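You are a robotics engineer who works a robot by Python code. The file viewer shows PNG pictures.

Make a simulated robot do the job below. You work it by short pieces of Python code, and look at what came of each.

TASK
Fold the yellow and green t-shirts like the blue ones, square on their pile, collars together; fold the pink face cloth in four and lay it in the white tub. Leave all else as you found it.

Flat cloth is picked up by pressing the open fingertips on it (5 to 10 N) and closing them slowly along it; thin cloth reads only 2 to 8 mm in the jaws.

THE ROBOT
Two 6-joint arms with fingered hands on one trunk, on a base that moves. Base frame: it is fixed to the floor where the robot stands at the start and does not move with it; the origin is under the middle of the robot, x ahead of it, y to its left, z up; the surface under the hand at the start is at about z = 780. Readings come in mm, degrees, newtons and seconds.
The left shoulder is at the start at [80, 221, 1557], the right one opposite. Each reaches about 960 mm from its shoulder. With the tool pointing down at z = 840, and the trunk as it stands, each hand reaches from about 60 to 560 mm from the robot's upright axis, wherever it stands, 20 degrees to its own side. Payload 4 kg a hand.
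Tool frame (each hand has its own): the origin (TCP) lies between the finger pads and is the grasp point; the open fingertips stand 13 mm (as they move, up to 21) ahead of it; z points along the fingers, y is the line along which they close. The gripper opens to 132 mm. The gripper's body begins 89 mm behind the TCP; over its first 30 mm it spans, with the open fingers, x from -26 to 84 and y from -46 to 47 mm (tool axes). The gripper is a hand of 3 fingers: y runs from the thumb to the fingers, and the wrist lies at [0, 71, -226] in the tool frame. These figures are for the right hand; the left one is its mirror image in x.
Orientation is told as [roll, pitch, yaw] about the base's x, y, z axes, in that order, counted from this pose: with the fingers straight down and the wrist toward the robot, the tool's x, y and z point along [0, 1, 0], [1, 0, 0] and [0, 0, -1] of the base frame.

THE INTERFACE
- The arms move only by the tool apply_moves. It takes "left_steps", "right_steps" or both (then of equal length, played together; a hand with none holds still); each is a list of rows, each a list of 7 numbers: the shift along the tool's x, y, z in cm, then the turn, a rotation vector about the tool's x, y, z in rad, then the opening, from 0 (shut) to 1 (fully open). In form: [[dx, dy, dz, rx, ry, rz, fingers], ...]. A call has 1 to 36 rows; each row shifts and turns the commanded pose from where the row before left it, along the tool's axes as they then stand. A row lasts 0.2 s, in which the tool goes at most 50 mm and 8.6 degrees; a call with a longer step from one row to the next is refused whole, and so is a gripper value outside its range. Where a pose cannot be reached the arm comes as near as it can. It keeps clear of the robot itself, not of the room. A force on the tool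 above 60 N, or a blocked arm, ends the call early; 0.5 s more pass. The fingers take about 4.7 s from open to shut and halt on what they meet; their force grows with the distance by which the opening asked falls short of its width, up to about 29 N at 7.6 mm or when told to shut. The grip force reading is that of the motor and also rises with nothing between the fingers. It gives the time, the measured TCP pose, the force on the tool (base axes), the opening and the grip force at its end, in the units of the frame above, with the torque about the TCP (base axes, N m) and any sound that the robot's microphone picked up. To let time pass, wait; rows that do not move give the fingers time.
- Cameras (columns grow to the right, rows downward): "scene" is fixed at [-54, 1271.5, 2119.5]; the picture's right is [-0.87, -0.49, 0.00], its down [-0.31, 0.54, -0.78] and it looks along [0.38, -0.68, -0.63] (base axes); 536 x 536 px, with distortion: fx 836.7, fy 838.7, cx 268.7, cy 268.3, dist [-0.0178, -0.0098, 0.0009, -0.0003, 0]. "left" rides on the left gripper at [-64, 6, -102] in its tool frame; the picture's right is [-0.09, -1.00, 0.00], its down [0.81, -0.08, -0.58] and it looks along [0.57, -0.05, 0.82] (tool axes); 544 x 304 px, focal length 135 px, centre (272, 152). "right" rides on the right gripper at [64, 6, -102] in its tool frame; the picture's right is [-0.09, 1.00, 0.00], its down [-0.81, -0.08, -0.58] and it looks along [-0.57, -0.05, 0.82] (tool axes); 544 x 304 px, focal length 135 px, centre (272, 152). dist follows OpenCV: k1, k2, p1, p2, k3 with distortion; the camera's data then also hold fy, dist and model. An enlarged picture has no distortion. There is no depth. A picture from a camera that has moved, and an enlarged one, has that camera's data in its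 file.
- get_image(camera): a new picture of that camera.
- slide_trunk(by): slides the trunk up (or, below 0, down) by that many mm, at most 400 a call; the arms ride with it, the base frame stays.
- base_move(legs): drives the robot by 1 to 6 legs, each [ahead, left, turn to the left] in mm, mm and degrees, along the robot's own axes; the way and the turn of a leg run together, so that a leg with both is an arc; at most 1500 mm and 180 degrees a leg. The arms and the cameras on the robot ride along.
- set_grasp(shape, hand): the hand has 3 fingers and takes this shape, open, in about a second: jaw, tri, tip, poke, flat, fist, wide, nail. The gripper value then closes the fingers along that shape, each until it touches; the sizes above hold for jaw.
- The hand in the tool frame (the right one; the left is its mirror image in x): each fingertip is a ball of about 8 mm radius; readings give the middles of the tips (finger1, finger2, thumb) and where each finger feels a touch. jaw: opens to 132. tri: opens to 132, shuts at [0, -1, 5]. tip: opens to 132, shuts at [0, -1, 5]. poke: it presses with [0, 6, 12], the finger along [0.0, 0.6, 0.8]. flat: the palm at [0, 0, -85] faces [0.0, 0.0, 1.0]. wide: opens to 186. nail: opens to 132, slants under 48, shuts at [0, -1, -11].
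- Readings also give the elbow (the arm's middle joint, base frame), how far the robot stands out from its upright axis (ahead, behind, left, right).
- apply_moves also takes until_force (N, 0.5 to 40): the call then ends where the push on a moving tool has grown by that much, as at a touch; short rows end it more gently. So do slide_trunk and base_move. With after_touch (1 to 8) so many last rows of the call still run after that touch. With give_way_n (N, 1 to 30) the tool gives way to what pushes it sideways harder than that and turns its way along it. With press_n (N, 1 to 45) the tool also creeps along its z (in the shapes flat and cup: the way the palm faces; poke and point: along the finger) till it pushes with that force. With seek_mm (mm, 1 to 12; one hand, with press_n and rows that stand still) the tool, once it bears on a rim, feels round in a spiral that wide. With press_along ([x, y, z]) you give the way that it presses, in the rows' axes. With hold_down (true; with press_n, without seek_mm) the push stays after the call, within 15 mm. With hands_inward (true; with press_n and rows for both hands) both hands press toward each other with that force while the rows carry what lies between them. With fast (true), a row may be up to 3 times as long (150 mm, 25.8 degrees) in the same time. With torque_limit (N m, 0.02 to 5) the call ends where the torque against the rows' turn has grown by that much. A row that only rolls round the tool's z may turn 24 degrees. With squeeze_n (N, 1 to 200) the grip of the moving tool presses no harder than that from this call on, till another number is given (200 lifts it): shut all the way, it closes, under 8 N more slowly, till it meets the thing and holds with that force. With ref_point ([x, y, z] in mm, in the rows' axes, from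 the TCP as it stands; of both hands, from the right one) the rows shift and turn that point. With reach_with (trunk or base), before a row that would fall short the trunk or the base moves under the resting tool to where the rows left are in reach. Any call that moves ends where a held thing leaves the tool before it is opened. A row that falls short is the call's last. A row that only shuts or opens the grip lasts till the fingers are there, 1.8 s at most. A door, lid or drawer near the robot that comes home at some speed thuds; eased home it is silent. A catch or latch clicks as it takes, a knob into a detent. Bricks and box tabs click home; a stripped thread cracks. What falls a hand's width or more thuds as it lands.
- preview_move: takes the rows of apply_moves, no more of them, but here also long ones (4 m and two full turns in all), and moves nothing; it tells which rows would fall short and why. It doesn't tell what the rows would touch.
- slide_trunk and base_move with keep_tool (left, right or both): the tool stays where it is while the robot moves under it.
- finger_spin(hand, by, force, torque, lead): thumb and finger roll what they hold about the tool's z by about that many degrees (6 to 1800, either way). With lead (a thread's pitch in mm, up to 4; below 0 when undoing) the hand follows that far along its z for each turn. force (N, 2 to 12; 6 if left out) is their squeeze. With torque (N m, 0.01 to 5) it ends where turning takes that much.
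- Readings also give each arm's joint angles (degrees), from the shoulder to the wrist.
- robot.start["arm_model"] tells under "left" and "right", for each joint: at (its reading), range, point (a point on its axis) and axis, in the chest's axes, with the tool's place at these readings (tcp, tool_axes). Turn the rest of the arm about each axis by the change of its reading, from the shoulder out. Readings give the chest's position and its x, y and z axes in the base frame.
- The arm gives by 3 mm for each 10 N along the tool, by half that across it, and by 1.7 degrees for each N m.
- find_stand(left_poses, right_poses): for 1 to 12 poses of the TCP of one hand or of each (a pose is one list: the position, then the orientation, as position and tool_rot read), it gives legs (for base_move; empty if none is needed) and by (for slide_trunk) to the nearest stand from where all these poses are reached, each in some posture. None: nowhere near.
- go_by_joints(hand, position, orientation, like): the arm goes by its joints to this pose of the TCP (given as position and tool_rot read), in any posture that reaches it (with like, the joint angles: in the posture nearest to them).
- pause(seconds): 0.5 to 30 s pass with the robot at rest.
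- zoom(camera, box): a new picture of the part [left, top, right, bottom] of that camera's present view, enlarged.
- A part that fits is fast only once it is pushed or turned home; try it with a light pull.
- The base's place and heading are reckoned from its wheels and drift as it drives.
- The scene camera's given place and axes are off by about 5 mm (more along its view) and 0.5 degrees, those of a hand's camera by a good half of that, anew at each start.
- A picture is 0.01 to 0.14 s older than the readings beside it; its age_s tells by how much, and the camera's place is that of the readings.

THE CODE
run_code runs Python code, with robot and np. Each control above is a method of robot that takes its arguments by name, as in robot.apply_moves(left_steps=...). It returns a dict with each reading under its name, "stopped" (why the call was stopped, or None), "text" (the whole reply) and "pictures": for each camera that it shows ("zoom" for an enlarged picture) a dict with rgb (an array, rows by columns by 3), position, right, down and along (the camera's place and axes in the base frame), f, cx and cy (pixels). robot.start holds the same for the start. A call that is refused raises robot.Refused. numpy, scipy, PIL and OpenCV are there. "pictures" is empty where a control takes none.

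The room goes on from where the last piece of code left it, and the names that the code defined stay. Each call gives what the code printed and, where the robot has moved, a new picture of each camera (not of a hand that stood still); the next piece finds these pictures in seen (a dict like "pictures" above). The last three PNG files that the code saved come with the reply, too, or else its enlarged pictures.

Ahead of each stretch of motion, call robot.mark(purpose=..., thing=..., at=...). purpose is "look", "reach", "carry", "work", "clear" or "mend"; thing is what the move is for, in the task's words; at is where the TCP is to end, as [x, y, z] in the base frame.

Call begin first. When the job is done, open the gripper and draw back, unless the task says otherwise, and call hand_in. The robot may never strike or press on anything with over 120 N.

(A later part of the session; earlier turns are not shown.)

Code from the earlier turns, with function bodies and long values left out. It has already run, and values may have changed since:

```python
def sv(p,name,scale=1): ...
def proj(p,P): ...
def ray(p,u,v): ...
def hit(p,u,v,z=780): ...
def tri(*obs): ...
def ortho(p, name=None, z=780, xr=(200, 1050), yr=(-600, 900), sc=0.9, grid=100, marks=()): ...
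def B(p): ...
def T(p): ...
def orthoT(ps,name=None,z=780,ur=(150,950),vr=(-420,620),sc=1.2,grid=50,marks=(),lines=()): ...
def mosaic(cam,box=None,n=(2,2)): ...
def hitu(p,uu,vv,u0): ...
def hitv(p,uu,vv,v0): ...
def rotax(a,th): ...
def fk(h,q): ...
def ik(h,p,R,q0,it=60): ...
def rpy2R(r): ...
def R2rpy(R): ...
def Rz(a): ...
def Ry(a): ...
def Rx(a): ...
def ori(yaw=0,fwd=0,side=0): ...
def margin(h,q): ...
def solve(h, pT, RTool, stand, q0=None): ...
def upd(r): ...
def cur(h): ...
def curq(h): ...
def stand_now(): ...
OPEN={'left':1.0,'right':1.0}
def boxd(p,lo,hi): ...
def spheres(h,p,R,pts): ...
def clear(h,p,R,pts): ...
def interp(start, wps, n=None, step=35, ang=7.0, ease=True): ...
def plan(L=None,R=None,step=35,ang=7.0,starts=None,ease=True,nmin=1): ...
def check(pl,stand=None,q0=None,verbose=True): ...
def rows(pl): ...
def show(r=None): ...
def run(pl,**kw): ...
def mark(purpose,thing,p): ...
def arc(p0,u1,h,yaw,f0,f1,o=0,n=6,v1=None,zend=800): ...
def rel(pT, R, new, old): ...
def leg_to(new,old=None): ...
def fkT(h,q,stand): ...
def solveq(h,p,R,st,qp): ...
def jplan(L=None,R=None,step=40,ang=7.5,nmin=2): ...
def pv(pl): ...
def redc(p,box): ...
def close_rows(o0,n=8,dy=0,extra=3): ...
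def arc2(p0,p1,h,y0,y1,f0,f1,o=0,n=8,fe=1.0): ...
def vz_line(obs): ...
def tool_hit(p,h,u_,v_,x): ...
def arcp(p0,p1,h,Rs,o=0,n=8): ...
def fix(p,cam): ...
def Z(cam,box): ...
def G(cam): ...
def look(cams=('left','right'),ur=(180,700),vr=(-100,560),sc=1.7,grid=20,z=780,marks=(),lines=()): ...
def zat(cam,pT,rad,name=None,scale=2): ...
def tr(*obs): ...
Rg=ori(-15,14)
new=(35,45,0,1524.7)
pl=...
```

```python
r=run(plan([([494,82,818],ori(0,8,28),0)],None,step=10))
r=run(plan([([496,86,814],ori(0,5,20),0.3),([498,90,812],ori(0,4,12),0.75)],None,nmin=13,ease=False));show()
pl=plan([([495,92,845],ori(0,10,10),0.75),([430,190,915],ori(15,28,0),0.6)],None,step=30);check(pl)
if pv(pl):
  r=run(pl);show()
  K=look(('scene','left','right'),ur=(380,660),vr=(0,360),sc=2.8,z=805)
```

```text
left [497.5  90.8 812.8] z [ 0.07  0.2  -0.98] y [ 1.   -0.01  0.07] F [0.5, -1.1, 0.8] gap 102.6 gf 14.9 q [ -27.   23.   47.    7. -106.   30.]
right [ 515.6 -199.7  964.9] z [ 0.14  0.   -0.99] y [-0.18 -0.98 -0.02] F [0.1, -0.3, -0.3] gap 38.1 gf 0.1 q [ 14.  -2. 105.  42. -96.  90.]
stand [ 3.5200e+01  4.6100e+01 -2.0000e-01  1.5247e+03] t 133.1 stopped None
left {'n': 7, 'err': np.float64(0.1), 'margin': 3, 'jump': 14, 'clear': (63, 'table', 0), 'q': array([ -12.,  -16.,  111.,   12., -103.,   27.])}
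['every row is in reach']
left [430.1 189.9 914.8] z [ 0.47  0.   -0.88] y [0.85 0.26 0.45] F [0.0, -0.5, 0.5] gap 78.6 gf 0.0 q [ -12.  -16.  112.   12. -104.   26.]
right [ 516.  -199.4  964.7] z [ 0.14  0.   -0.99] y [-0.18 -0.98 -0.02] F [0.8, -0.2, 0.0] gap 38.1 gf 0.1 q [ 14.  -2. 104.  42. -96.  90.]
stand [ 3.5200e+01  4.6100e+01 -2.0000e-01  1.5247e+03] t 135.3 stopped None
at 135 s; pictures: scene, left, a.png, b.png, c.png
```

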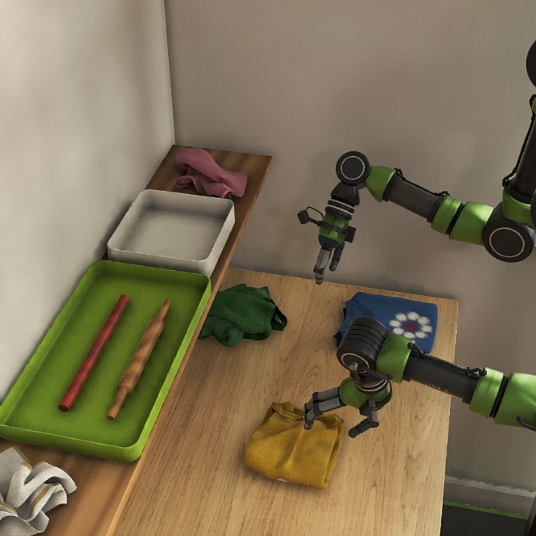

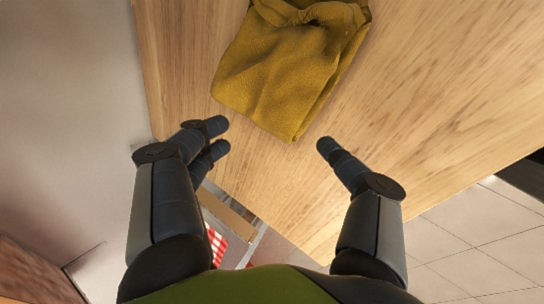

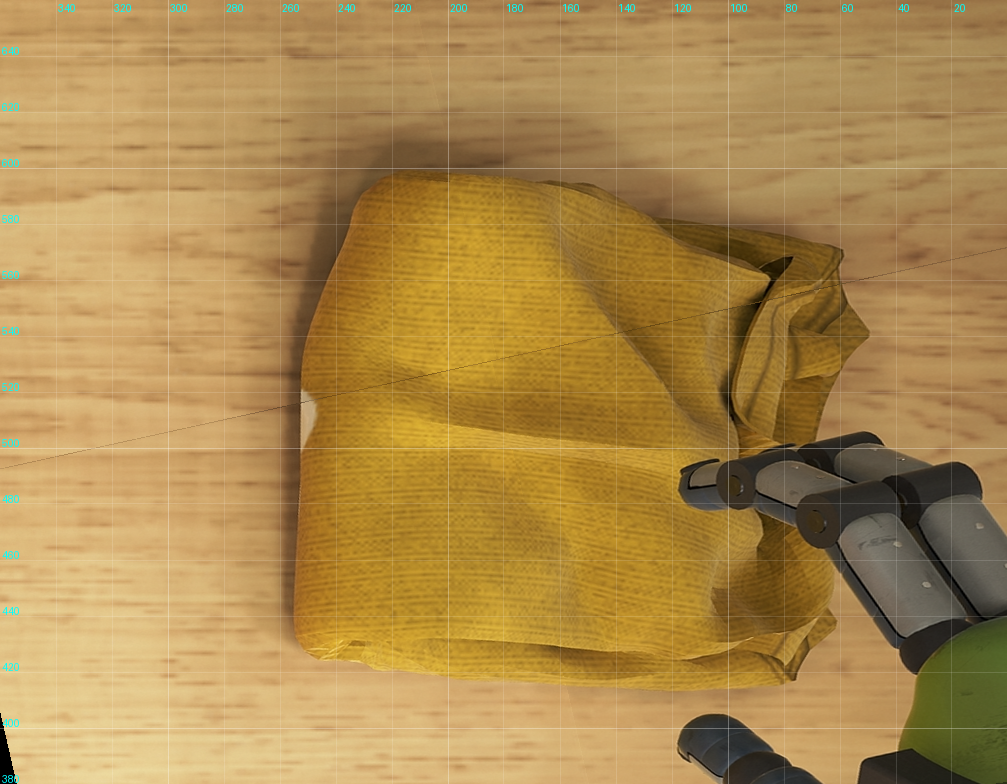

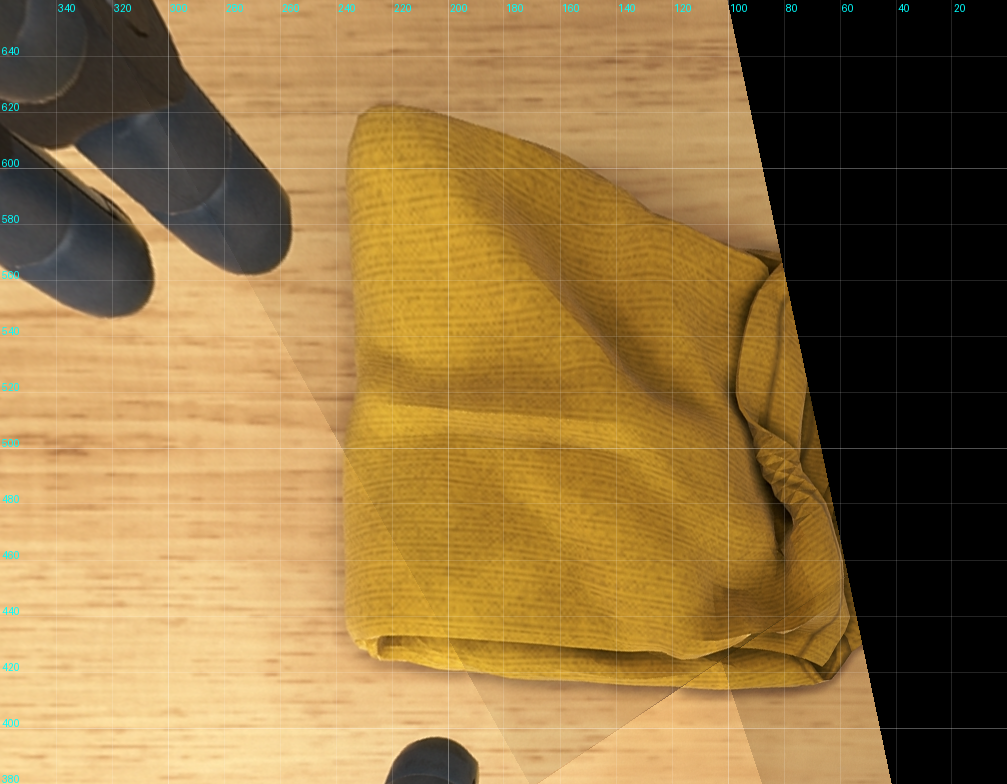

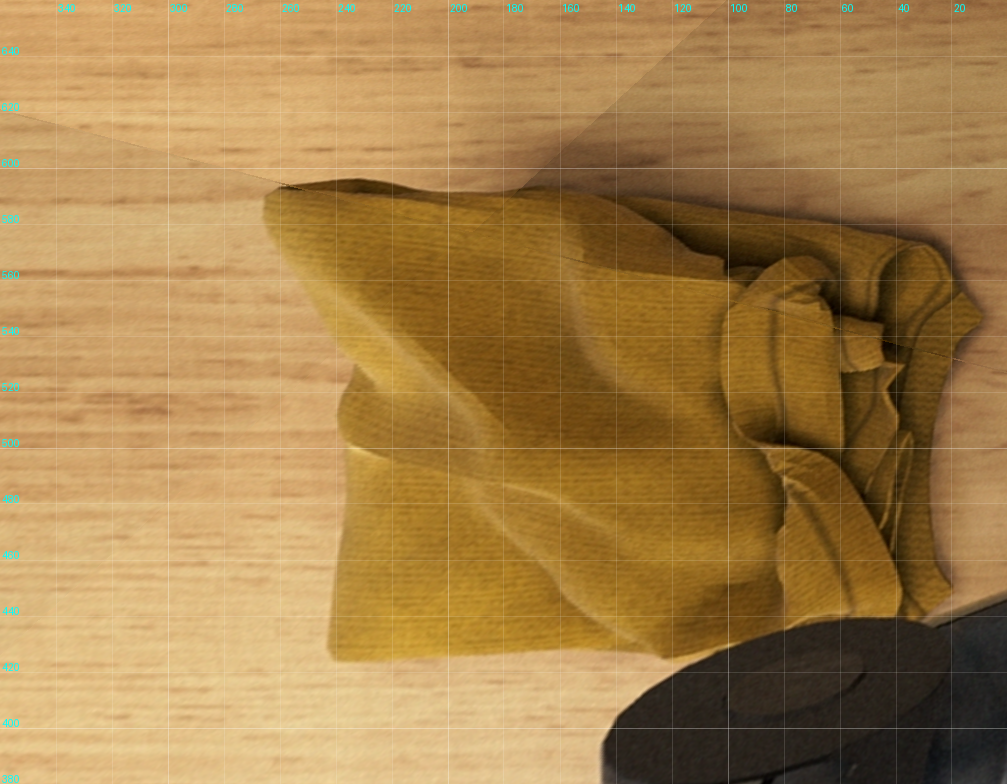

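```python
def pair(u,vc,z,f,yR,yL,sR=3,sL=-12,half=62):
    # lean forward applied about the table's v axis after the toe-in
    return ([u,vc+half,z],Ry(-f)@ori(yL,0,sL),0),([u,vc-half,z],Ry(-f)@ori(yR,0,sR),0)
def elbow_ok(h,q,st):
    pts=fk(h,q)[2];e=pts[2];return abs(e[1])>175 or e[0]>150
res=[]
for ub in (-140,-90,-40):
 for vb in (-80,-30,20):
  for hd in (-15,0):
   for cz in (1500,1560):
    st=(ub,vb,hd,cz);ok=True;mm=99;cl=999;info=[]
    q={'left':None,'right':None}
    for (u,vc,z,f) in ((425,10,795,0),(430,-60,950,25),(450,-232,1035,45),(380,-232,920,55),(262,-232,835,62)):
        Lp,Rp=pair(u,vc,z,f,15,15)
        for h,w in (('left',Lp),('right',Rp)):
            qq,e,pts=solve(h,w[0],w[1],st,q[h]);q[h]=qq
            if e>1 or not elbow_ok(h,qq,st): ok=False;break
            mm=min(mm,margin(h,qq));cl=min(cl,clear(h,np.array(w[0]),w[1],pts)[0])
        if not ok:break
    if ok: res.append((st,round(mm),round(cl),np.round(q['left']),np.round(q['right'])))
for x in res: print(x)
```

```text
at 135 s; pictures: none, as the robot has not moved
```

```python
poses=((425,10,795,0),(430,-60,950,25),(450,-232,1035,45),(380,-232,920,55),(262,-232,835,62))
for st in ((35,45,0,1525),(-40,-30,-15,1560),(-100,-60,-15,1500),(-140,-80,-15,1450),(-200,-80,-20,1450),(-60,0,-25,1560)):
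    print(st)
    for (u,vc,z,f) in poses:
        Lp,Rp=pair(u,vc,z,f,15,15);o=''
        for h,w in (('left',Lp),('right',Rp)):
            qq,e,pts=solve(h,w[0],w[1],st);el=fk(h,qq)[2][2]
            o+=f' {h[0]} e{e:4.0f} q{np.round(qq)} el{np.round(el[:2])} c{clear(h,np.array(w[0]),w[1],pts)[0]:.0f} |'
        print('  ',(u,vc,z,f),o)
```

```text
(35, 45, 0, 1525)
   (425, 10, 795, 0)  l e   0 q[ -19.    8.   63.   31. -103.   28.] el[161. 192.] c46 | r e   0 q[ -19.    7.   66.    5. -112.    3.] el[ 157. -194.] c47 |
   (430, -60, 950, 25)  l e   0 q[ -35.   -5.  106.   25. -102.   46.] el[ 81. 218.] c195 | r e  10 q[ -12.  -14.  116.   -5. -115.   -4.] el[  23. -233.] c139 |
   (450, -232, 1035, 45)  l e   0 q[-58.  10.  99.   7. -91.  62.] el[130. 135.] c161 | r e   0 q[  26.  -19.  129.   -4. -102.  -41.] el[   2. -184.] c45 |
   (380, -232, 920, 55)  l e   0 q[-71.   2.  86.  -7. -65.  74.] el[ 94. 172.] c146 | r e   0 q[ 43. -33. 115.   6. -66. -57.] el[ -48. -104.] c45 |
   (262, -232, 835, 62)  l e   0 q[-92.   4.  65. -26. -53. 105.] el[ 75. 156.] c55 | r e   0 q[ 101.  -33.   96.   27.  -63. -125.] el[109. -50.] c45 |
(-40, -30, -15, 1560)
   (425, 10, 795, 0)  l e   0 q[  11.   12.   51.   22. -102.   11.] el[187. 242.] c46 | r e  56 q[-38.  34.  25.   7. -98.   5.] el[265. -73.] c47 |
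   (430, -60, 950, 25)  l e   0 q[  -2.   -9.  104.   23. -103.   27.] el[ 53. 221.] c195 | r e   0 q[ -35.    9.   85.   -2. -110.    5.] el[ 158. -165.] c78 |
   (450, -232, 1035, 45)  l e   0 q[-32.  -2. 107.  10. -89.  51.] el[ 99. 207.] c161 | r e   0 q[-11.  -3. 109.  -7. -99. -18.] el[  97. -217.] c45 |
   (380, -232, 920, 55)  l e   0 q[-46. -10.  92.  -3. -59.  64.] el[ 57. 241.] c146 | r e   0 q[-10. -18. 100.  -6. -65. -16.] el[  -0. -235.] c45 |
   (262, -232, 835, 62)  l e   0 q[-73.  -9.  72. -27. -46. 104.] el[ 71. 241.] c55 | r e   0 q[ -4. -30.  87.  -5. -34. -20.] el[ -76. -231.] c45 |
(-100, -60, -15, 1500)
   (425, 10, 795, 0)  l e   0 q[  16.   17.   55.   20. -112.   11.] el[217. 259.] c46 | r e  68 q[ -38.   41.   23.    7. -103.    6.] el[293. -49.] c47 |
   (430, -60, 950, 25)  l e   1 q[   5.   -1.  106.   24. -115.   25.] el[108. 223.] c195 | r e   2 q[ -36.   20.   80.   -2. -115.    6.] el[ 211. -125.] c55 |
   (450, -232, 1035, 45)  l e   0 q[ -22.    4.  110.   13. -100.   44.] el[136. 196.] c161 | r e   0 q[ -16.    8.  106.   -8. -108.  -15.] el[ 165. -196.] c34 |
   (380, -232, 920, 55)  l e   0 q[-34. -10. 102.   2. -69.  50.] el[ 54. 236.] c146 | r e   0 q[-16. -10. 103.  -8. -77. -11.] el[  48. -230.] c32 |
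   (262, -232, 835, 62)  l e   0 q[-59. -17.  90. -18. -50.  83.] el[ 41. 281.] c55 | r e   0 q[-17. -27.  98. -11. -49.  -4.] el[ -54. -262.] c27 |
(-140, -80, -15, 1450)
   (425, 10, 795, 0)  l e  28 q[  18.   21.   58.   19. -115.   11.] el[240. 273.] c46 | r e  76 q[ -39.   46.   23.    7. -107.    7.] el[309. -35.] c47 |
   (430, -60, 950, 25)  l e  58 q[   9.    6.  106.   25. -115.   24.] el[153. 232.] c195 | r e  29 q[ -36.   28.   75.   -2. -115.    6.] el[248. -96.] c41 |
   (450, -232, 1035, 45)  l e   0 q[ -17.   10.  112.   15. -108.   41.] el[175. 191.] c161 | r e   0 q[ -18.   17.  103.   -8. -114.  -14.] el[ 215. -176.] c20 |
   (380, -232, 920, 55)  l e   0 q[-26.  -8. 109.   5. -78.  43.] el[ 65. 227.] c146 | r e   0 q[-19.  -4. 105.  -8. -86.  -9.] el[  89. -217.] c14 |
   (262, -232, 835, 62)  l e   0 q[-49. -20. 101. -11. -56.  68.] el[ 17. 288.] c55 | r e   0 q[-22. -24. 105. -12. -59.  -1.] el[ -31. -265.] c-2 |
(-200, -80, -20, 1450)
   (425, 10, 795, 0)  l e   0 q[  24.   32.   40.   18. -113.    8.] el[287. 314.] c46 | r e 124 q[-41.  54.  12.   6. -97.   4.] el[320.  -7.] c47 |
   (430, -60, 950, 25)  l e  52 q[  16.   12.   98.   24. -115.   21.] el[189. 252.] c195 | r e   0 q[ -38.   44.   49.   -3. -108.    4.] el[301. -43.] c44 |
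   (450, -232, 1035, 45)  l e   0 q[  -7.   14.  106.   16. -107.   37.] el[206. 204.] c161 | r e   0 q[ -23.   28.   85.   -8. -108.  -13.] el[ 272. -139.] c20 |
   (380, -232, 920, 55)  l e   0 q[-15.  -4. 104.   8. -79.  36.] el[ 89. 217.] c146 | r e   0 q[-24.   8.  91.  -8. -84.  -9.] el[ 161. -184.] c18 |
   (262, -232, 835, 62)  l e   0 q[-33. -18. 100.  -6. -55.  56.] el[ 12. 264.] c55 | r e   0 q[-25. -12.  96. -11. -62.  -3.] el[  41. -238.] c8 |
(-60, 0, -25, 1560)
   (425, 10, 795, 0)  l e   0 q[  21.    9.   54.   22. -103.   12.] el[169. 255.] c46 | r e  91 q[-43.  38.  22.   4. -98.   1.] el[265. -44.] c47 |
   (430, -60, 950, 25)  l e   0 q[   6.  -11.  105.   23. -103.   29.] el[ 44. 217.] c195 | r e   0 q[ -39.   18.   74.   -4. -106.   -1.] el[ 193. -127.] c109 |
   (450, -232, 1035, 45)  l e   0 q[-24.  -3. 107.   9. -88.  53.] el[ 97. 212.] c161 | r e   0 q[-18.   7.  98.  -6. -98. -22.] el[ 155. -196.] c45 |
   (380, -232, 920, 55)  l e   0 q[-38. -10.  92.  -4. -59.  66.] el[ 53. 239.] c146 | r e   0 q[-15.  -8.  91.  -5. -66. -21.] el[  62. -225.] c45 |
   (262, -232, 835, 62)  l e   0 q[-66.  -8.  72. -28. -47. 107.] el[ 70. 237.] c55 | r e   0 q[ -8. -21.  83.  -1. -37. -28.] el[ -22. -235.] c45 |
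at 135 s; pictures: none, as the robot has not moved
```

```python
pl=jplan([([507,148,845],ori(85),0.78)],None);check(pl)
p2=plan([([440,90,808],ori(45),0.78),([345,25,808],ori(0),0.78)],None,step=18,ang=4.5,starts={'left':([507,148,808],ori(85),0.78)});check(p2,q0={'left':None})
if pv(pl):
    mark('reach','yellow t-shirt',[507,148,808])
    r=run(pl)
    r=run(plan([([507,148,815],ori(85),0.78)],None,step=15))
    r=upd(robot.apply_moves(left_steps=[[0,0,0,0,0,0,0.78]]*8,press_n=3));show()
```

```text
left {'n': 12, 'err': np.float64(0.2), 'margin': 12, 'jump': 6, 'clear': (97, 'table', 12), 'q': array([ -7.,   4.,  78.,  40., -83.,  86.])}
left {'n': 20, 'err': np.float64(0.1), 'margin': 8, 'jump': 3, 'clear': (60, 'table', 0), 'q': array([ -39.,    4.,   72.,   25., -107.,   40.])}
['every row is in reach']
left [507.4 147.7 812.7] z [ 0.  0. -1.] y [0.09 1.   0.  ] F [0.4, -0.1, 1.3] gap 103.8 gf 0.0 q [ -6.   6.  71.  41. -79.  82.]
right [ 515.5 -199.3  965. ] z [ 0.14  0.   -0.99] y [-0.18 -0.98 -0.02] F [1.2, 0.2, -0.6] gap 38.1 gf 0.1 q [ 14.  -2. 105.  42. -96.  90.]
stand [ 3.5200e+01  4.6100e+01 -2.0000e-01  1.5247e+03] t 141.4 stopped None
at 141 s; pictures: scene, left
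```

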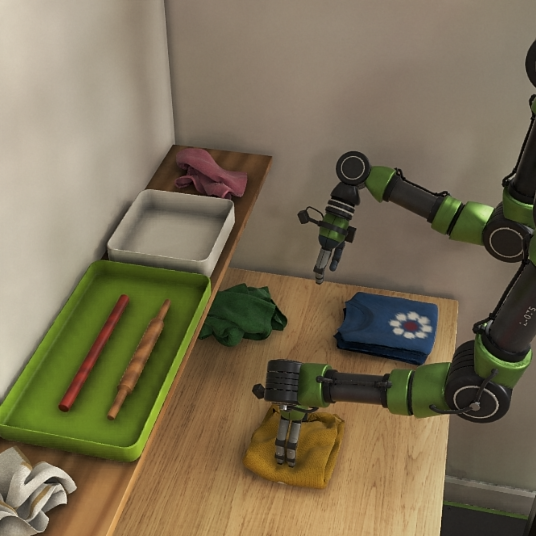

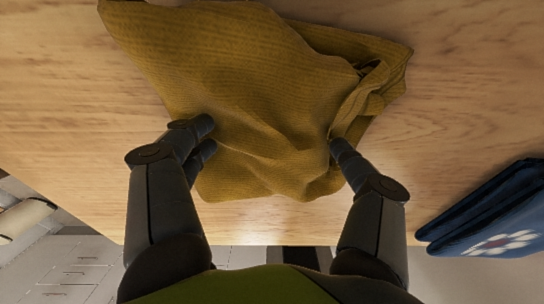

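```python
r=upd(robot.apply_moves(left_steps=[[0,0,0.2,0,0,0,0.78]]*7,until_force=3));show()
z=cur('left')[0][2]-0.5
mark('carry','yellow t-shirt',[345,25,z])
p2=plan([([440,90,z],ori(45),0.78),([345,25,z],ori(0),0.78)],None,step=18,ang=4.5)
r=run(p2);show()
K=look(('scene',),ur=(200,520),vr=(-160,200),sc=2.6,z=800)
```

```text
left [507.2 147.4 806.3] z [ 0.    0.01 -1.  ] y [0.09 1.   0.01] F [0.4, 0.9, 2.8] gap 90.0 gf 0.3 q [ -7.   6.  69.  41. -78.  82.]
right [ 515.5 -199.2  964.9] z [ 0.14  0.   -0.99] y [-0.18 -0.98 -0.02] F [0.8, 0.2, -0.7] gap 38.1 gf 0.1 q [ 14.  -2. 105.  42. -96.  90.]
stand [ 3.5200e+01  4.6100e+01 -2.0000e-01  1.5246e+03] t 144.9 stopped stopped in row 6 (left hand): the force on the tool changed by as much as was asked; the commanded pose now lies on the row's line, as far along as the tool got
left [346.1  24.5 807.1] z [ 0.   -0.01 -1.  ] y [1.   0.01 0.  ] F [1.3, -0.1, 2.3] gap 90.0 gf 0.3 q [ -38.    3.   73.   25. -107.   39.]
right [ 515.6 -199.4  965. ] z [ 0.14  0.   -0.99] y [-0.18 -0.98 -0.02] F [1.0, 0.2, -0.6] gap 38.1 gf 0.0 q [ 14.  -2. 105.  42. -96.  90.]
stand [ 3.5200e+01  4.6100e+01 -2.0000e-01  1.5247e+03] t 149.6 stopped None
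at 150 s; pictures: scene, left, a.png
```

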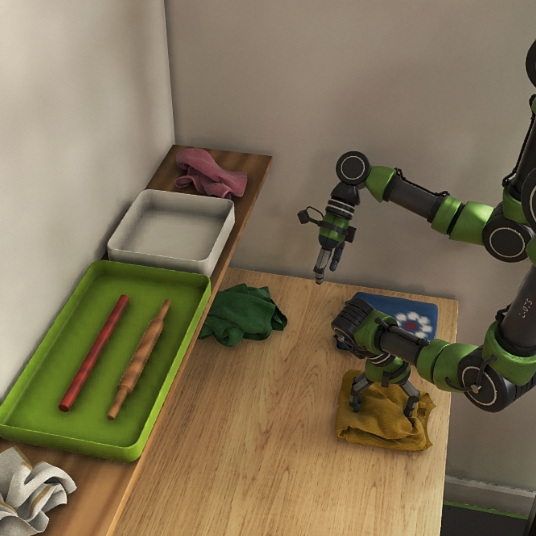

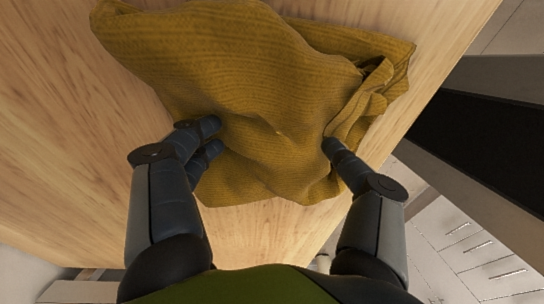

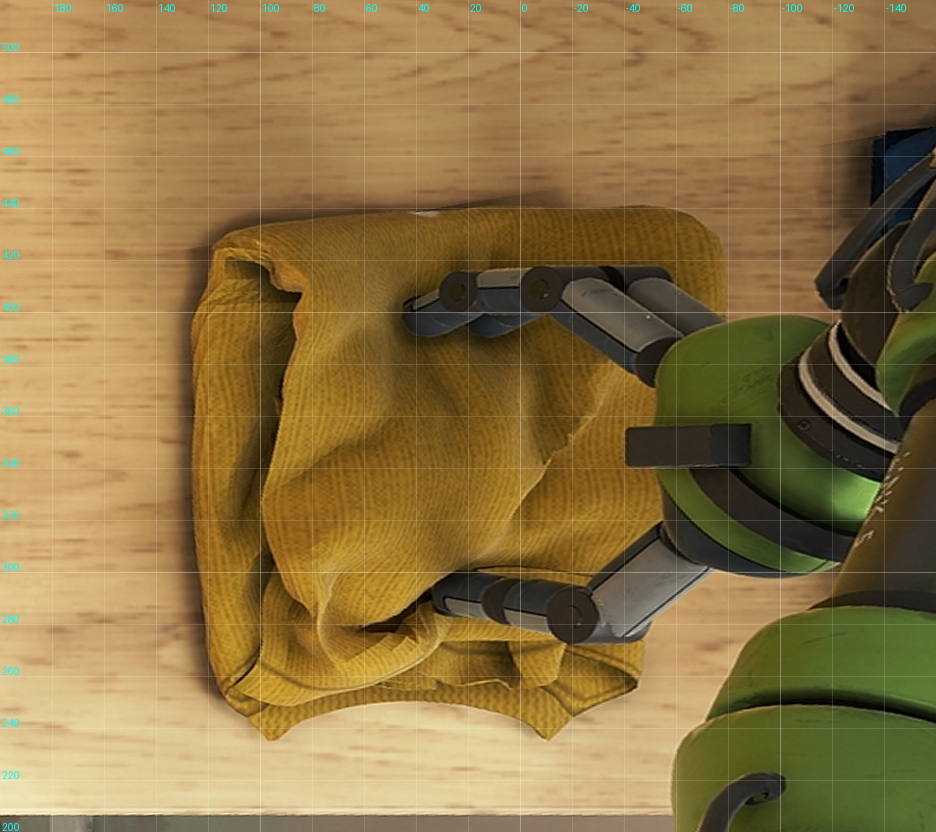

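```python
def grip_ori(yaw,tilt,side=0): # tilt>0 lowers the two fingers (+y) against the thumb
    return Rx(side)@ori(yaw)@rotax([1,0,0],np.radians(tilt))
print(np.round(grip_ori(0,10),2))
for cz in (1525,1560,1580):
  for ub in (35,70):
    st=(ub,45,0,cz);o=''
    for h,p,R in (('left',[415,88,800],grip_ori(15,9,-10)),('left',[415,88,800],grip_ori(35,9,-8)),('right',[415,-32,800],grip_ori(15,9,3)),('right',[415,-32,800],grip_ori(-20,9,3))):
        qq,e,pts=solve(h,p,R,st);o+=f' {h[0]} e{e:3.0f} q3 {qq[2]:.0f} q5 {qq[4]:.0f} |'
    print(st,o)
```

```text
[[ 0.    0.98 -0.17]
 [ 1.    0.    0.  ]
 [ 0.   -0.17 -0.98]]
(35, 45, 0, 1525)  l e  0 q3 56 q5 -110 | l e  0 q3 61 q5 -104 | r e 12 q3 55 q5 -115 | r e  0 q3 60 q5 -111 |
(70, 45, 0, 1525)  l e  0 q3 64 q5 -111 | l e  0 q3 68 q5 -104 | r e 25 q3 63 q5 -115 | r e  0 q3 67 q5 -112 |
(35, 45, 0, 1560)  l e  0 q3 42 q5 -102 | l e  0 q3 48 q5 -98 | r e  0 q3 41 q5 -108 | r e  0 q3 47 q5 -104 |
(70, 45, 0, 1560)  l e  0 q3 53 q5 -104 | l e  0 q3 57 q5 -99 | r e  0 q3 52 q5 -111 | r e  0 q3 57 q5 -106 |
(35, 45, 0, 1580)  l e  0 q3 30 q5 -96 | l e  0 q3 38 q5 -93 | r e  0 q3 28 q5 -100 | r e  0 q3 37 q5 -98 |
(70, 45, 0, 1580)  l e  0 q3 44 q5 -100 | l e  0 q3 49 q5 -95 | r e  0 q3 43 q5 -105 | r e  0 q3 49 q5 -101 |
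at 150 s; pictures: none, as the robot has not moved
```

```python
mark('reach','yellow t-shirt',[415,-32,845])
r=upd(robot.slide_trunk(by=40))
RL=grip_ori(18,9,-11);RRr=grip_ori(12,9,3)
for half in (60,64):
  pl=jplan([([412,28+half,848],RL,0.36)],[([440,-130,900],ori(-40,14),0.36),([412,28-half,848],RRr,0.36)]);check(pl)
  ok=pv(pl)
  if ok: break
print(half,ok,pl['right'][0][:,2].min(),pl['left'][0][:,2].min())
```

```text
IK fail right [412 -32 848] 24.8
left {'n': 17, 'err': np.float64(0.1), 'margin': 4, 'jump': 2, 'clear': (96, 'table', 8), 'q': array([ -15.,   10.,   60.,   35., -111.,   29.])}
right {'n': 17, 'err': np.float64(24.8), 'margin': 0, 'jump': 7, 'clear': (65, 'wallR', 0), 'q': array([ -21.,   12.,   59.,   10., -115.,    9.])}
arm-arm -5
['right hand would fall short: row 15, 16, 17 (row 15: joint 5 at its end (1 is at the shoulder); short by 7.0 mm and 4.0 degrees; no clear posture reaches the last pose from here; it does with the base 300.0 mm ahead and 0.0 to the left; it does with the tool turned by [14.0, -4.0, -2.0] degrees about the base axes; with reach_with the robot looks for a place from which the rows are in reach)']
IK fail right [412 -36 848] 26.0
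left {'n': 17, 'err': np.float64(0.1), 'margin': 4, 'jump': 2, 'clear': (96, 'table', 8), 'q': array([ -14.,   10.,   60.,   34., -111.,   28.])}
right {'n': 17, 'err': np.float64(26.0), 'margin': 0, 'jump': 7, 'clear': (65, 'wallR', 0), 'q': array([ -21.,   12.,   59.,   10., -115.,    8.])}
arm-arm 1
['right hand would fall short: row 15, 16, 17 (row 15: joint 5 at its end (1 is at the shoulder); short by 10.0 mm and 5.0 degrees; no clear posture reaches the last pose from here; it does with the base 300.0 mm ahead and 0.0 to the left; it does with the tool turned by [14.0, -4.0, -2.0] degrees about the base axes; with reach_with the robot looks for a place from which the rows are in reach)']
64 False 847.7231747115276 844.9658921788441
at 151 s; pictures: scene, right, left
```

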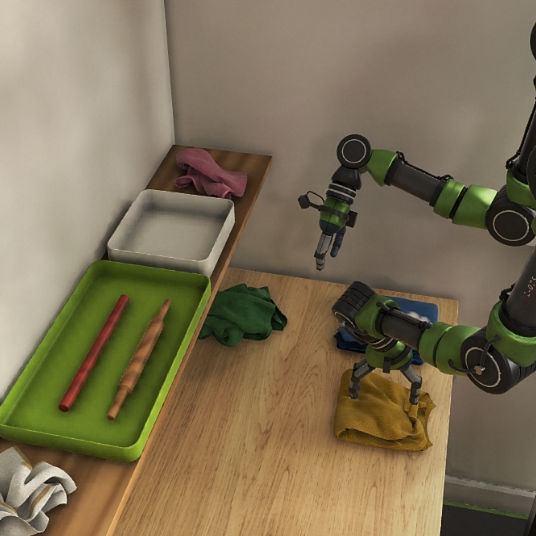

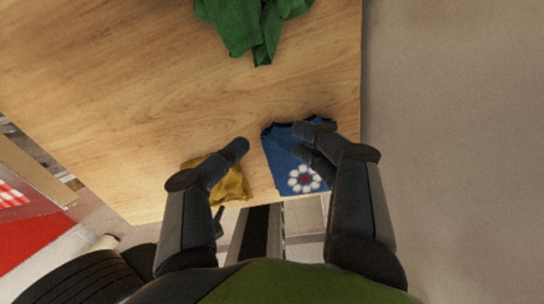

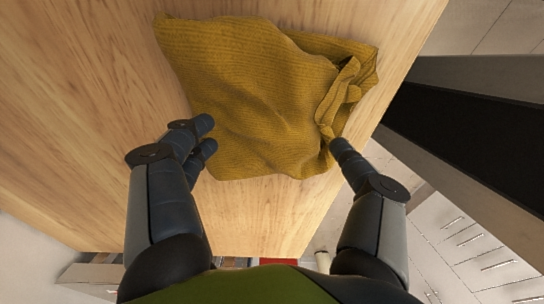

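```python
def gl(t): return grip_ori(22,t,-14)
def gr(t): return grip_ori(14,t,6)
half=63
pl=jplan([([412,28+half+8,848],gl(2),0.36)],[([440,-130,900],ori(-40,14),0.36),([412,28-half-3,848],gr(0),0.36)]);rs=check(pl)
if pv(pl):
    r=run(pl);show()
    K=look(('left','right','scene'),ur=(220,500),vr=(-120,160),sc=3,z=792,grid=10)
```

```text
left {'n': 17, 'err': np.float64(0.1), 'margin': 8, 'jump': 2, 'clear': (97, 'table', 8), 'q': array([ -13.,    4.,   69.,   35., -107.,   30.])}
right {'n': 17, 'err': np.float64(0.0), 'margin': 1, 'jump': 7, 'clear': (65, 'wallR', 0), 'q': array([ -20.,    4.,   71.,    9., -114.,    4.])}
arm-arm 22
['every row is in reach']
left [411.4  99.2 848. ] z [-0.03 -0.26 -0.97] y [ 0.93  0.35 -0.12] F [1.6, -0.8, 0.4] gap 47.4 gf 0.1 q [ -12.    3.   70.   35. -107.   30.]
right [411.9 -37.9 848.5] z [ 0.    0.1  -0.99] y [0.97 0.24 0.03] F [-0.5, 0.2, 0.2] gap 45.3 gf 0.1 q [ -20.    4.   72.    9. -114.    5.]
stand [ 3.5200e+01  4.6100e+01 -2.0000e-01  1.5646e+03] t 155.6 stopped None
at 156 s; pictures: scene, right, left, a.png, b.png, c.png
```

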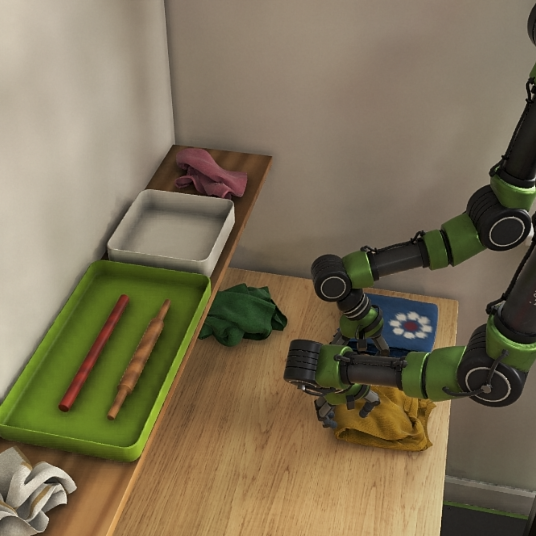

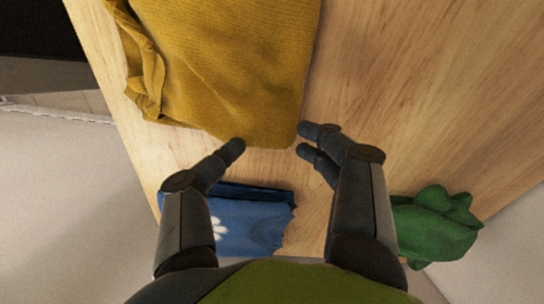

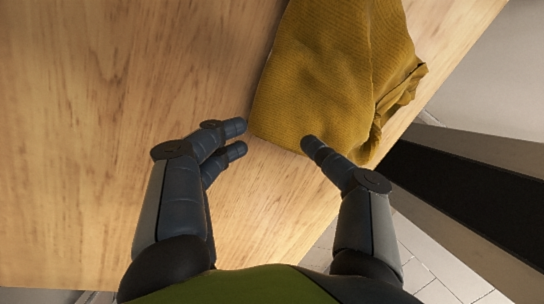

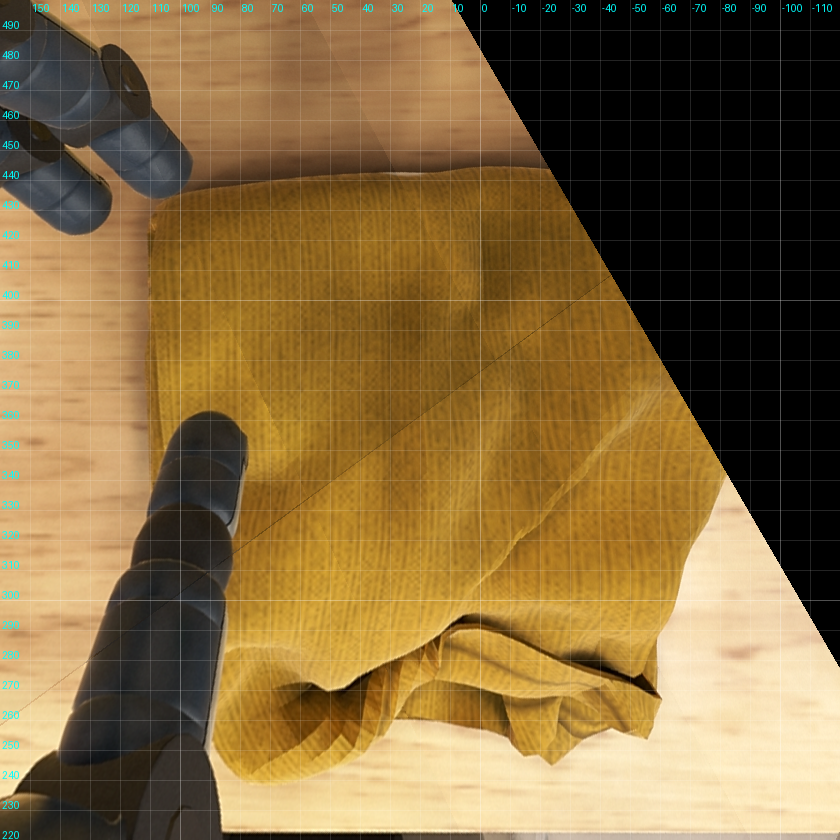

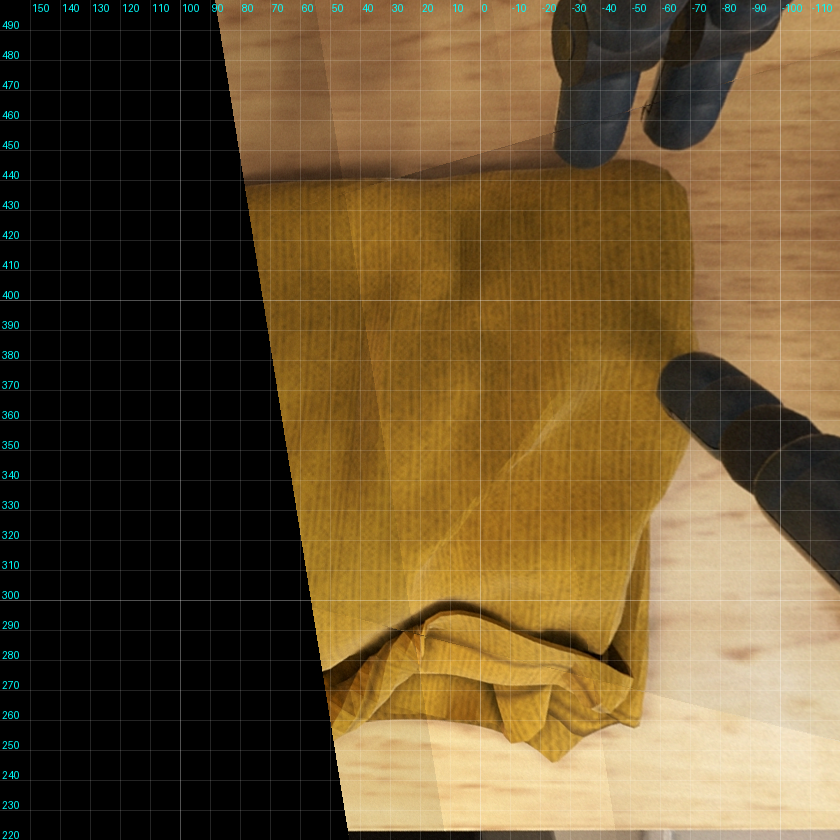

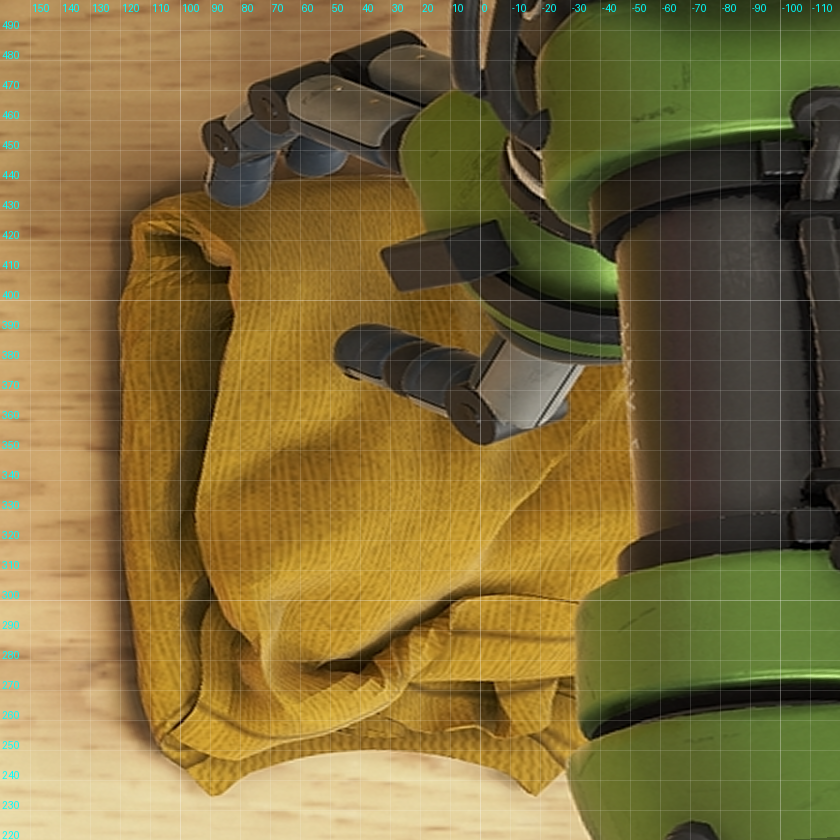

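```python
pl=plan([([420,88,825],gl(5),0.38),([419,85,803],gl(7),0.38)],[([425,-38,825],gr(3),0.38),([425,-38,802],gr(8),0.38)],step=14);check(pl)
if pv(pl):
    r=run(pl)
    z0=[[0,0,0,0,0,0,0.38]]*6
    r=upd(robot.apply_moves(left_steps=z0,right_steps=z0,press_n=7));show()
    a=Z('left',[180,50,380,200]);b=Z('right',[180,50,380,200])
```

```text
left {'n': 5, 'err': np.float64(0.0), 'margin': 8, 'jump': 6, 'clear': (52, 'table', 5), 'q': array([ -13.,   15.,   44.,   36., -100.,   22.])}
right {'n': 5, 'err': np.float64(0.0), 'margin': 1, 'jump': 9, 'clear': (53, 'table', 5), 'q': array([ -19.,   19.,   41.,    8., -106.,    1.])}
arm-arm 6
['every row is in reach']
left [420.   84.5 804.1] z [-0.11 -0.28 -0.95] y [ 0.92  0.34 -0.2 ] F [0.7, 0.1, 8.3] gap 49.5 gf 0.0 q [ -13.   14.   46.   36. -100.   23.]
right [425.2 -38.2 798.9] z [-0.13  0.07 -0.99] y [ 0.96  0.25 -0.11] F [-0.2, -0.4, 7.8] gap 49.8 gf 0.1 q [ -19.   19.   40.    8. -105.    1.]
stand [ 3.5200e+01  4.6100e+01 -2.0000e-01  1.5647e+03] t 159.9 stopped None
at 160 s; pictures: scene, right, left, 729_zoom.png, 730_zoom.png
```

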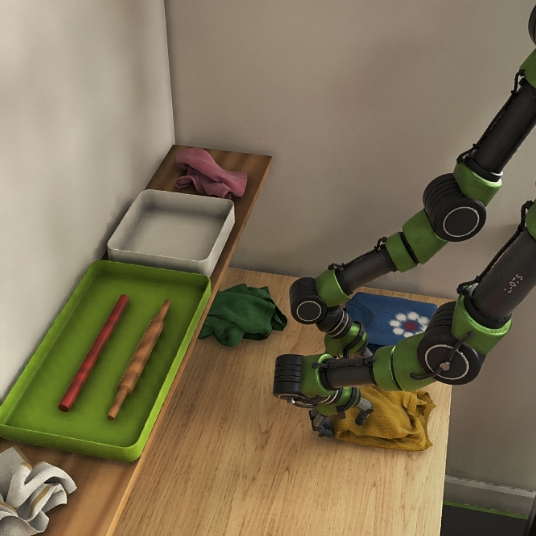

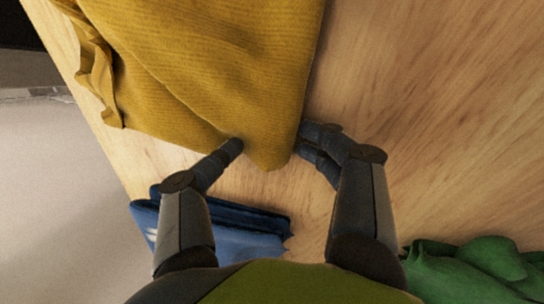

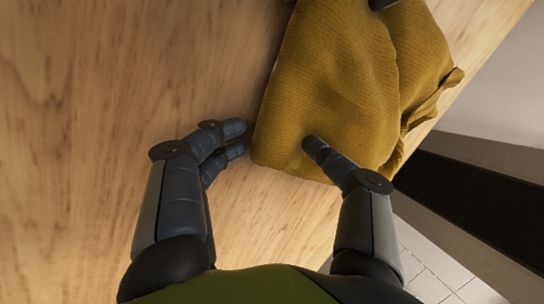

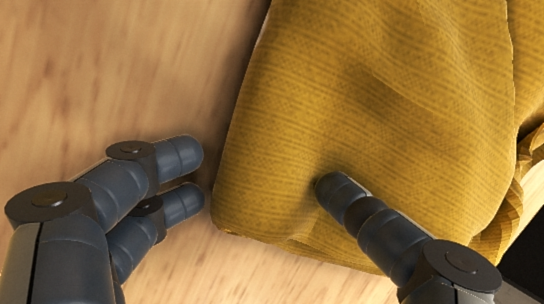

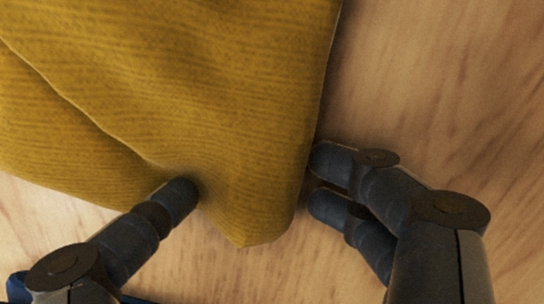

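```python
mark('work','yellow t-shirt',[420,-38,800])
r=upd(robot.apply_moves(left_steps=close_rows(0.38,10,-6),right_steps=close_rows(0.38,10,-6),press_n=7));OPEN.update(left=0,right=0);show()
cl,cr=cur('left')[0],cur('right')[0]
mark('carry','yellow t-shirt',[262,-294,835])
def lean(f,R): return Ry(-f)@R
pl=plan([(cl+[-3,0,25],gl(2),0),([395,86,890],lean(16,gl(0)),0)],[(cr+[-3,0,25],gr(1),0),([395,-39,890],lean(16,gr(0)),0)],step=22);check(pl)
if pv(pl):
    r=run(pl);show()
    a=zat('scene',[360,25,830],150,'a.png',1.6);b=Z('left',[160,0,460,220]);c=Z('right',[80,0,380,220]);sv(b,'b.png',1.5);sv(c,'c.png',1.5)
```

```text
left [413.7  80.1 796.9] z [-0.11 -0.28 -0.95] y [ 0.92  0.33 -0.21] F [2.5, 0.7, 7.9] gap 14.4 gf 29.2 q [-14.  14.  44.  36. -99.  22.]
right [419.3 -39.2 795.4] z [-0.14  0.07 -0.99] y [ 0.96  0.26 -0.11] F [0.1, 0.2, 6.7] gap 15.6 gf 28.9 q [ -19.   18.   41.    8. -105.    1.]
stand [ 3.5300e+01  4.6100e+01 -2.0000e-01  1.5647e+03] t 167.4 stopped None
left {'n': 6, 'err': np.float64(0.1), 'margin': 14, 'jump': 12, 'clear': (46, 'table', 0), 'q': array([-19., -11.,  94.,  32., -97.,  33.])}
right {'n': 6, 'err': np.float64(0.2), 'margin': 5, 'jump': 14, 'clear': (47, 'table', 0), 'q': array([ -25.,  -10.,   95.,    6., -108.,   10.])}
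arm-arm 4
['every row is in reach']
left [394.7  85.3 888. ] z [ 0.26 -0.25 -0.93] y [0.92 0.36 0.16] F [0.9, -1.1, 0.2] gap 12.6 gf 13.4 q [-19. -11.  94.  32. -98.  32.]
right [393.7 -39.5 887.7] z [ 0.27  0.1  -0.96] y [0.93 0.24 0.29] F [-0.3, 1.0, -0.5] gap 11.1 gf 13.2 q [ -25.  -10.   96.    6. -108.   10.]
stand [ 3.5300e+01  4.6100e+01 -2.0000e-01  1.5646e+03] t 169.3 stopped None
at 170 s; pictures: scene, right, left, a.png, b.png, c.png
```

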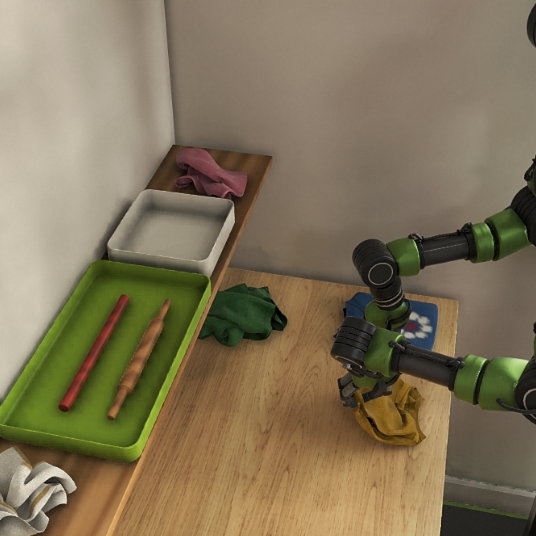

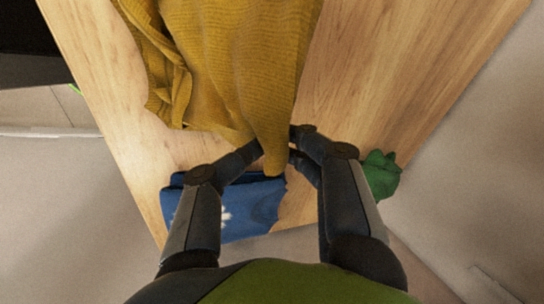

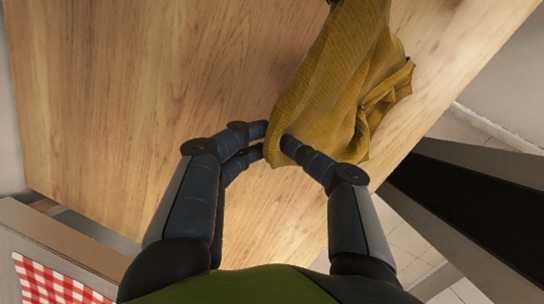

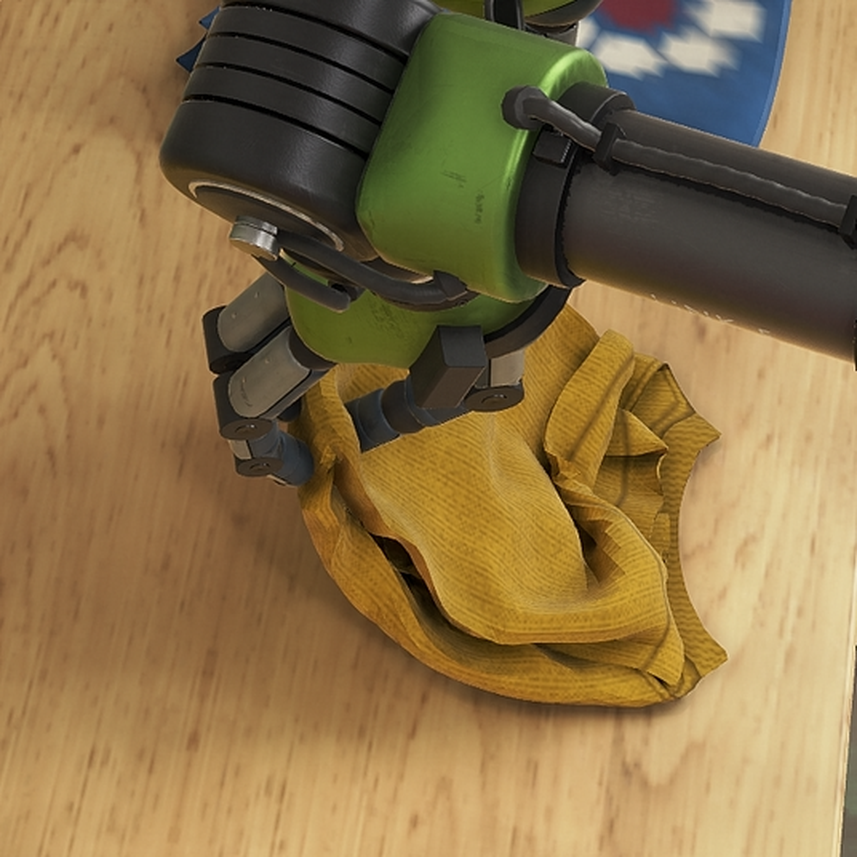

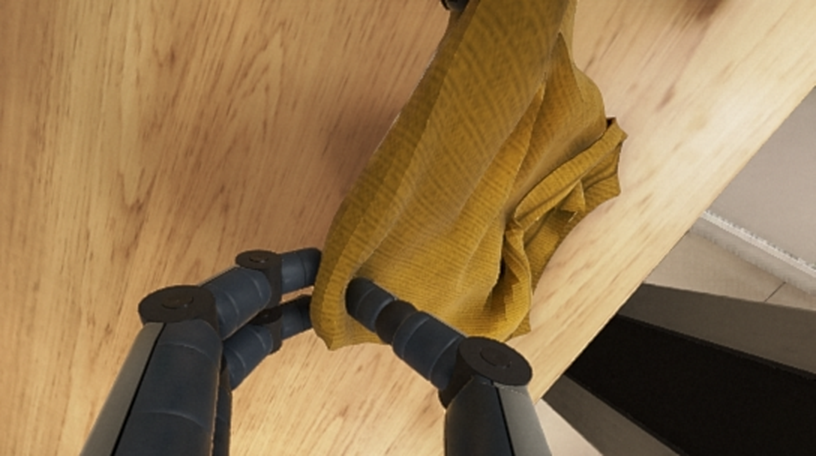

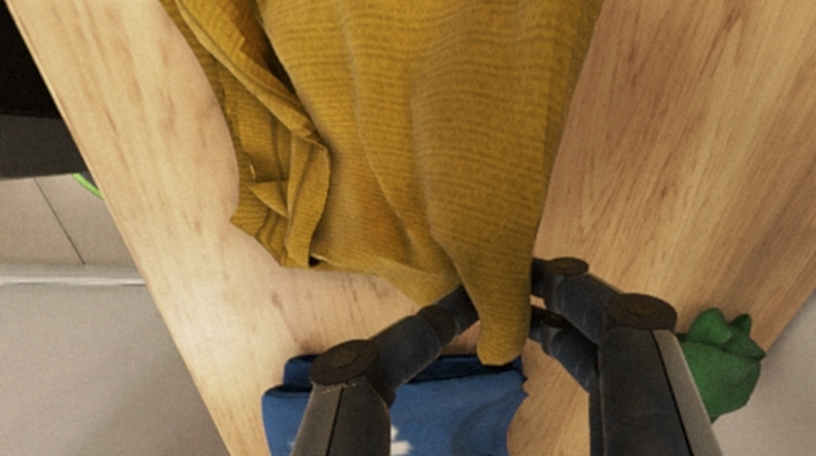

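```python
pl=plan([([385,70,960],lean(32,gl(0)),0),([400,45,1030],lean(44,gl(0)),0)],[([385,-55,960],lean(32,gr(0)),0),([400,-80,1030],lean(44,gr(0)),0)],step=24);check(pl)
if pv(pl):
    r=run(pl);show()
    a=zat('scene',[390,-15,920],170,'a.png',1.6);b=Z('left',[160,0,544,260]);c=Z('right',[0,0,380,260]);sv(b,'b.png',1.5);sv(c,'c.png',1.5)
```

```text
left {'n': 8, 'err': np.float64(0.0), 'margin': 18, 'jump': 6, 'clear': (136, 'table', 0), 'q': array([-37., -23., 123.,  18., -83.,  45.])}
right {'n': 8, 'err': np.float64(0.0), 'margin': 7, 'jump': 7, 'clear': (87, 'wallR', 8), 'q': array([-27., -28., 128.,  -6., -97.,  11.])}
arm-arm 13
['every row is in reach']
left [ 398.5   45.  1030.5] z [ 0.68 -0.24 -0.7 ] y [0.73 0.36 0.58] F [-0.2, -0.2, 0.1] gap 12.6 gf 13.1 q [-38. -23. 124.  17. -83.  45.]
right [ 398.9  -79.8 1030.6] z [ 0.69  0.1  -0.72] y [0.68 0.24 0.69] F [1.0, 0.6, -1.3] gap 10.5 gf 13.2 q [-28. -28. 129.  -6. -98.  12.]
stand [ 3.5200e+01  4.6100e+01 -2.0000e-01  1.5646e+03] t 172.2 stopped None
at 173 s; pictures: scene, right, left, a.png, b.png, c.png
```

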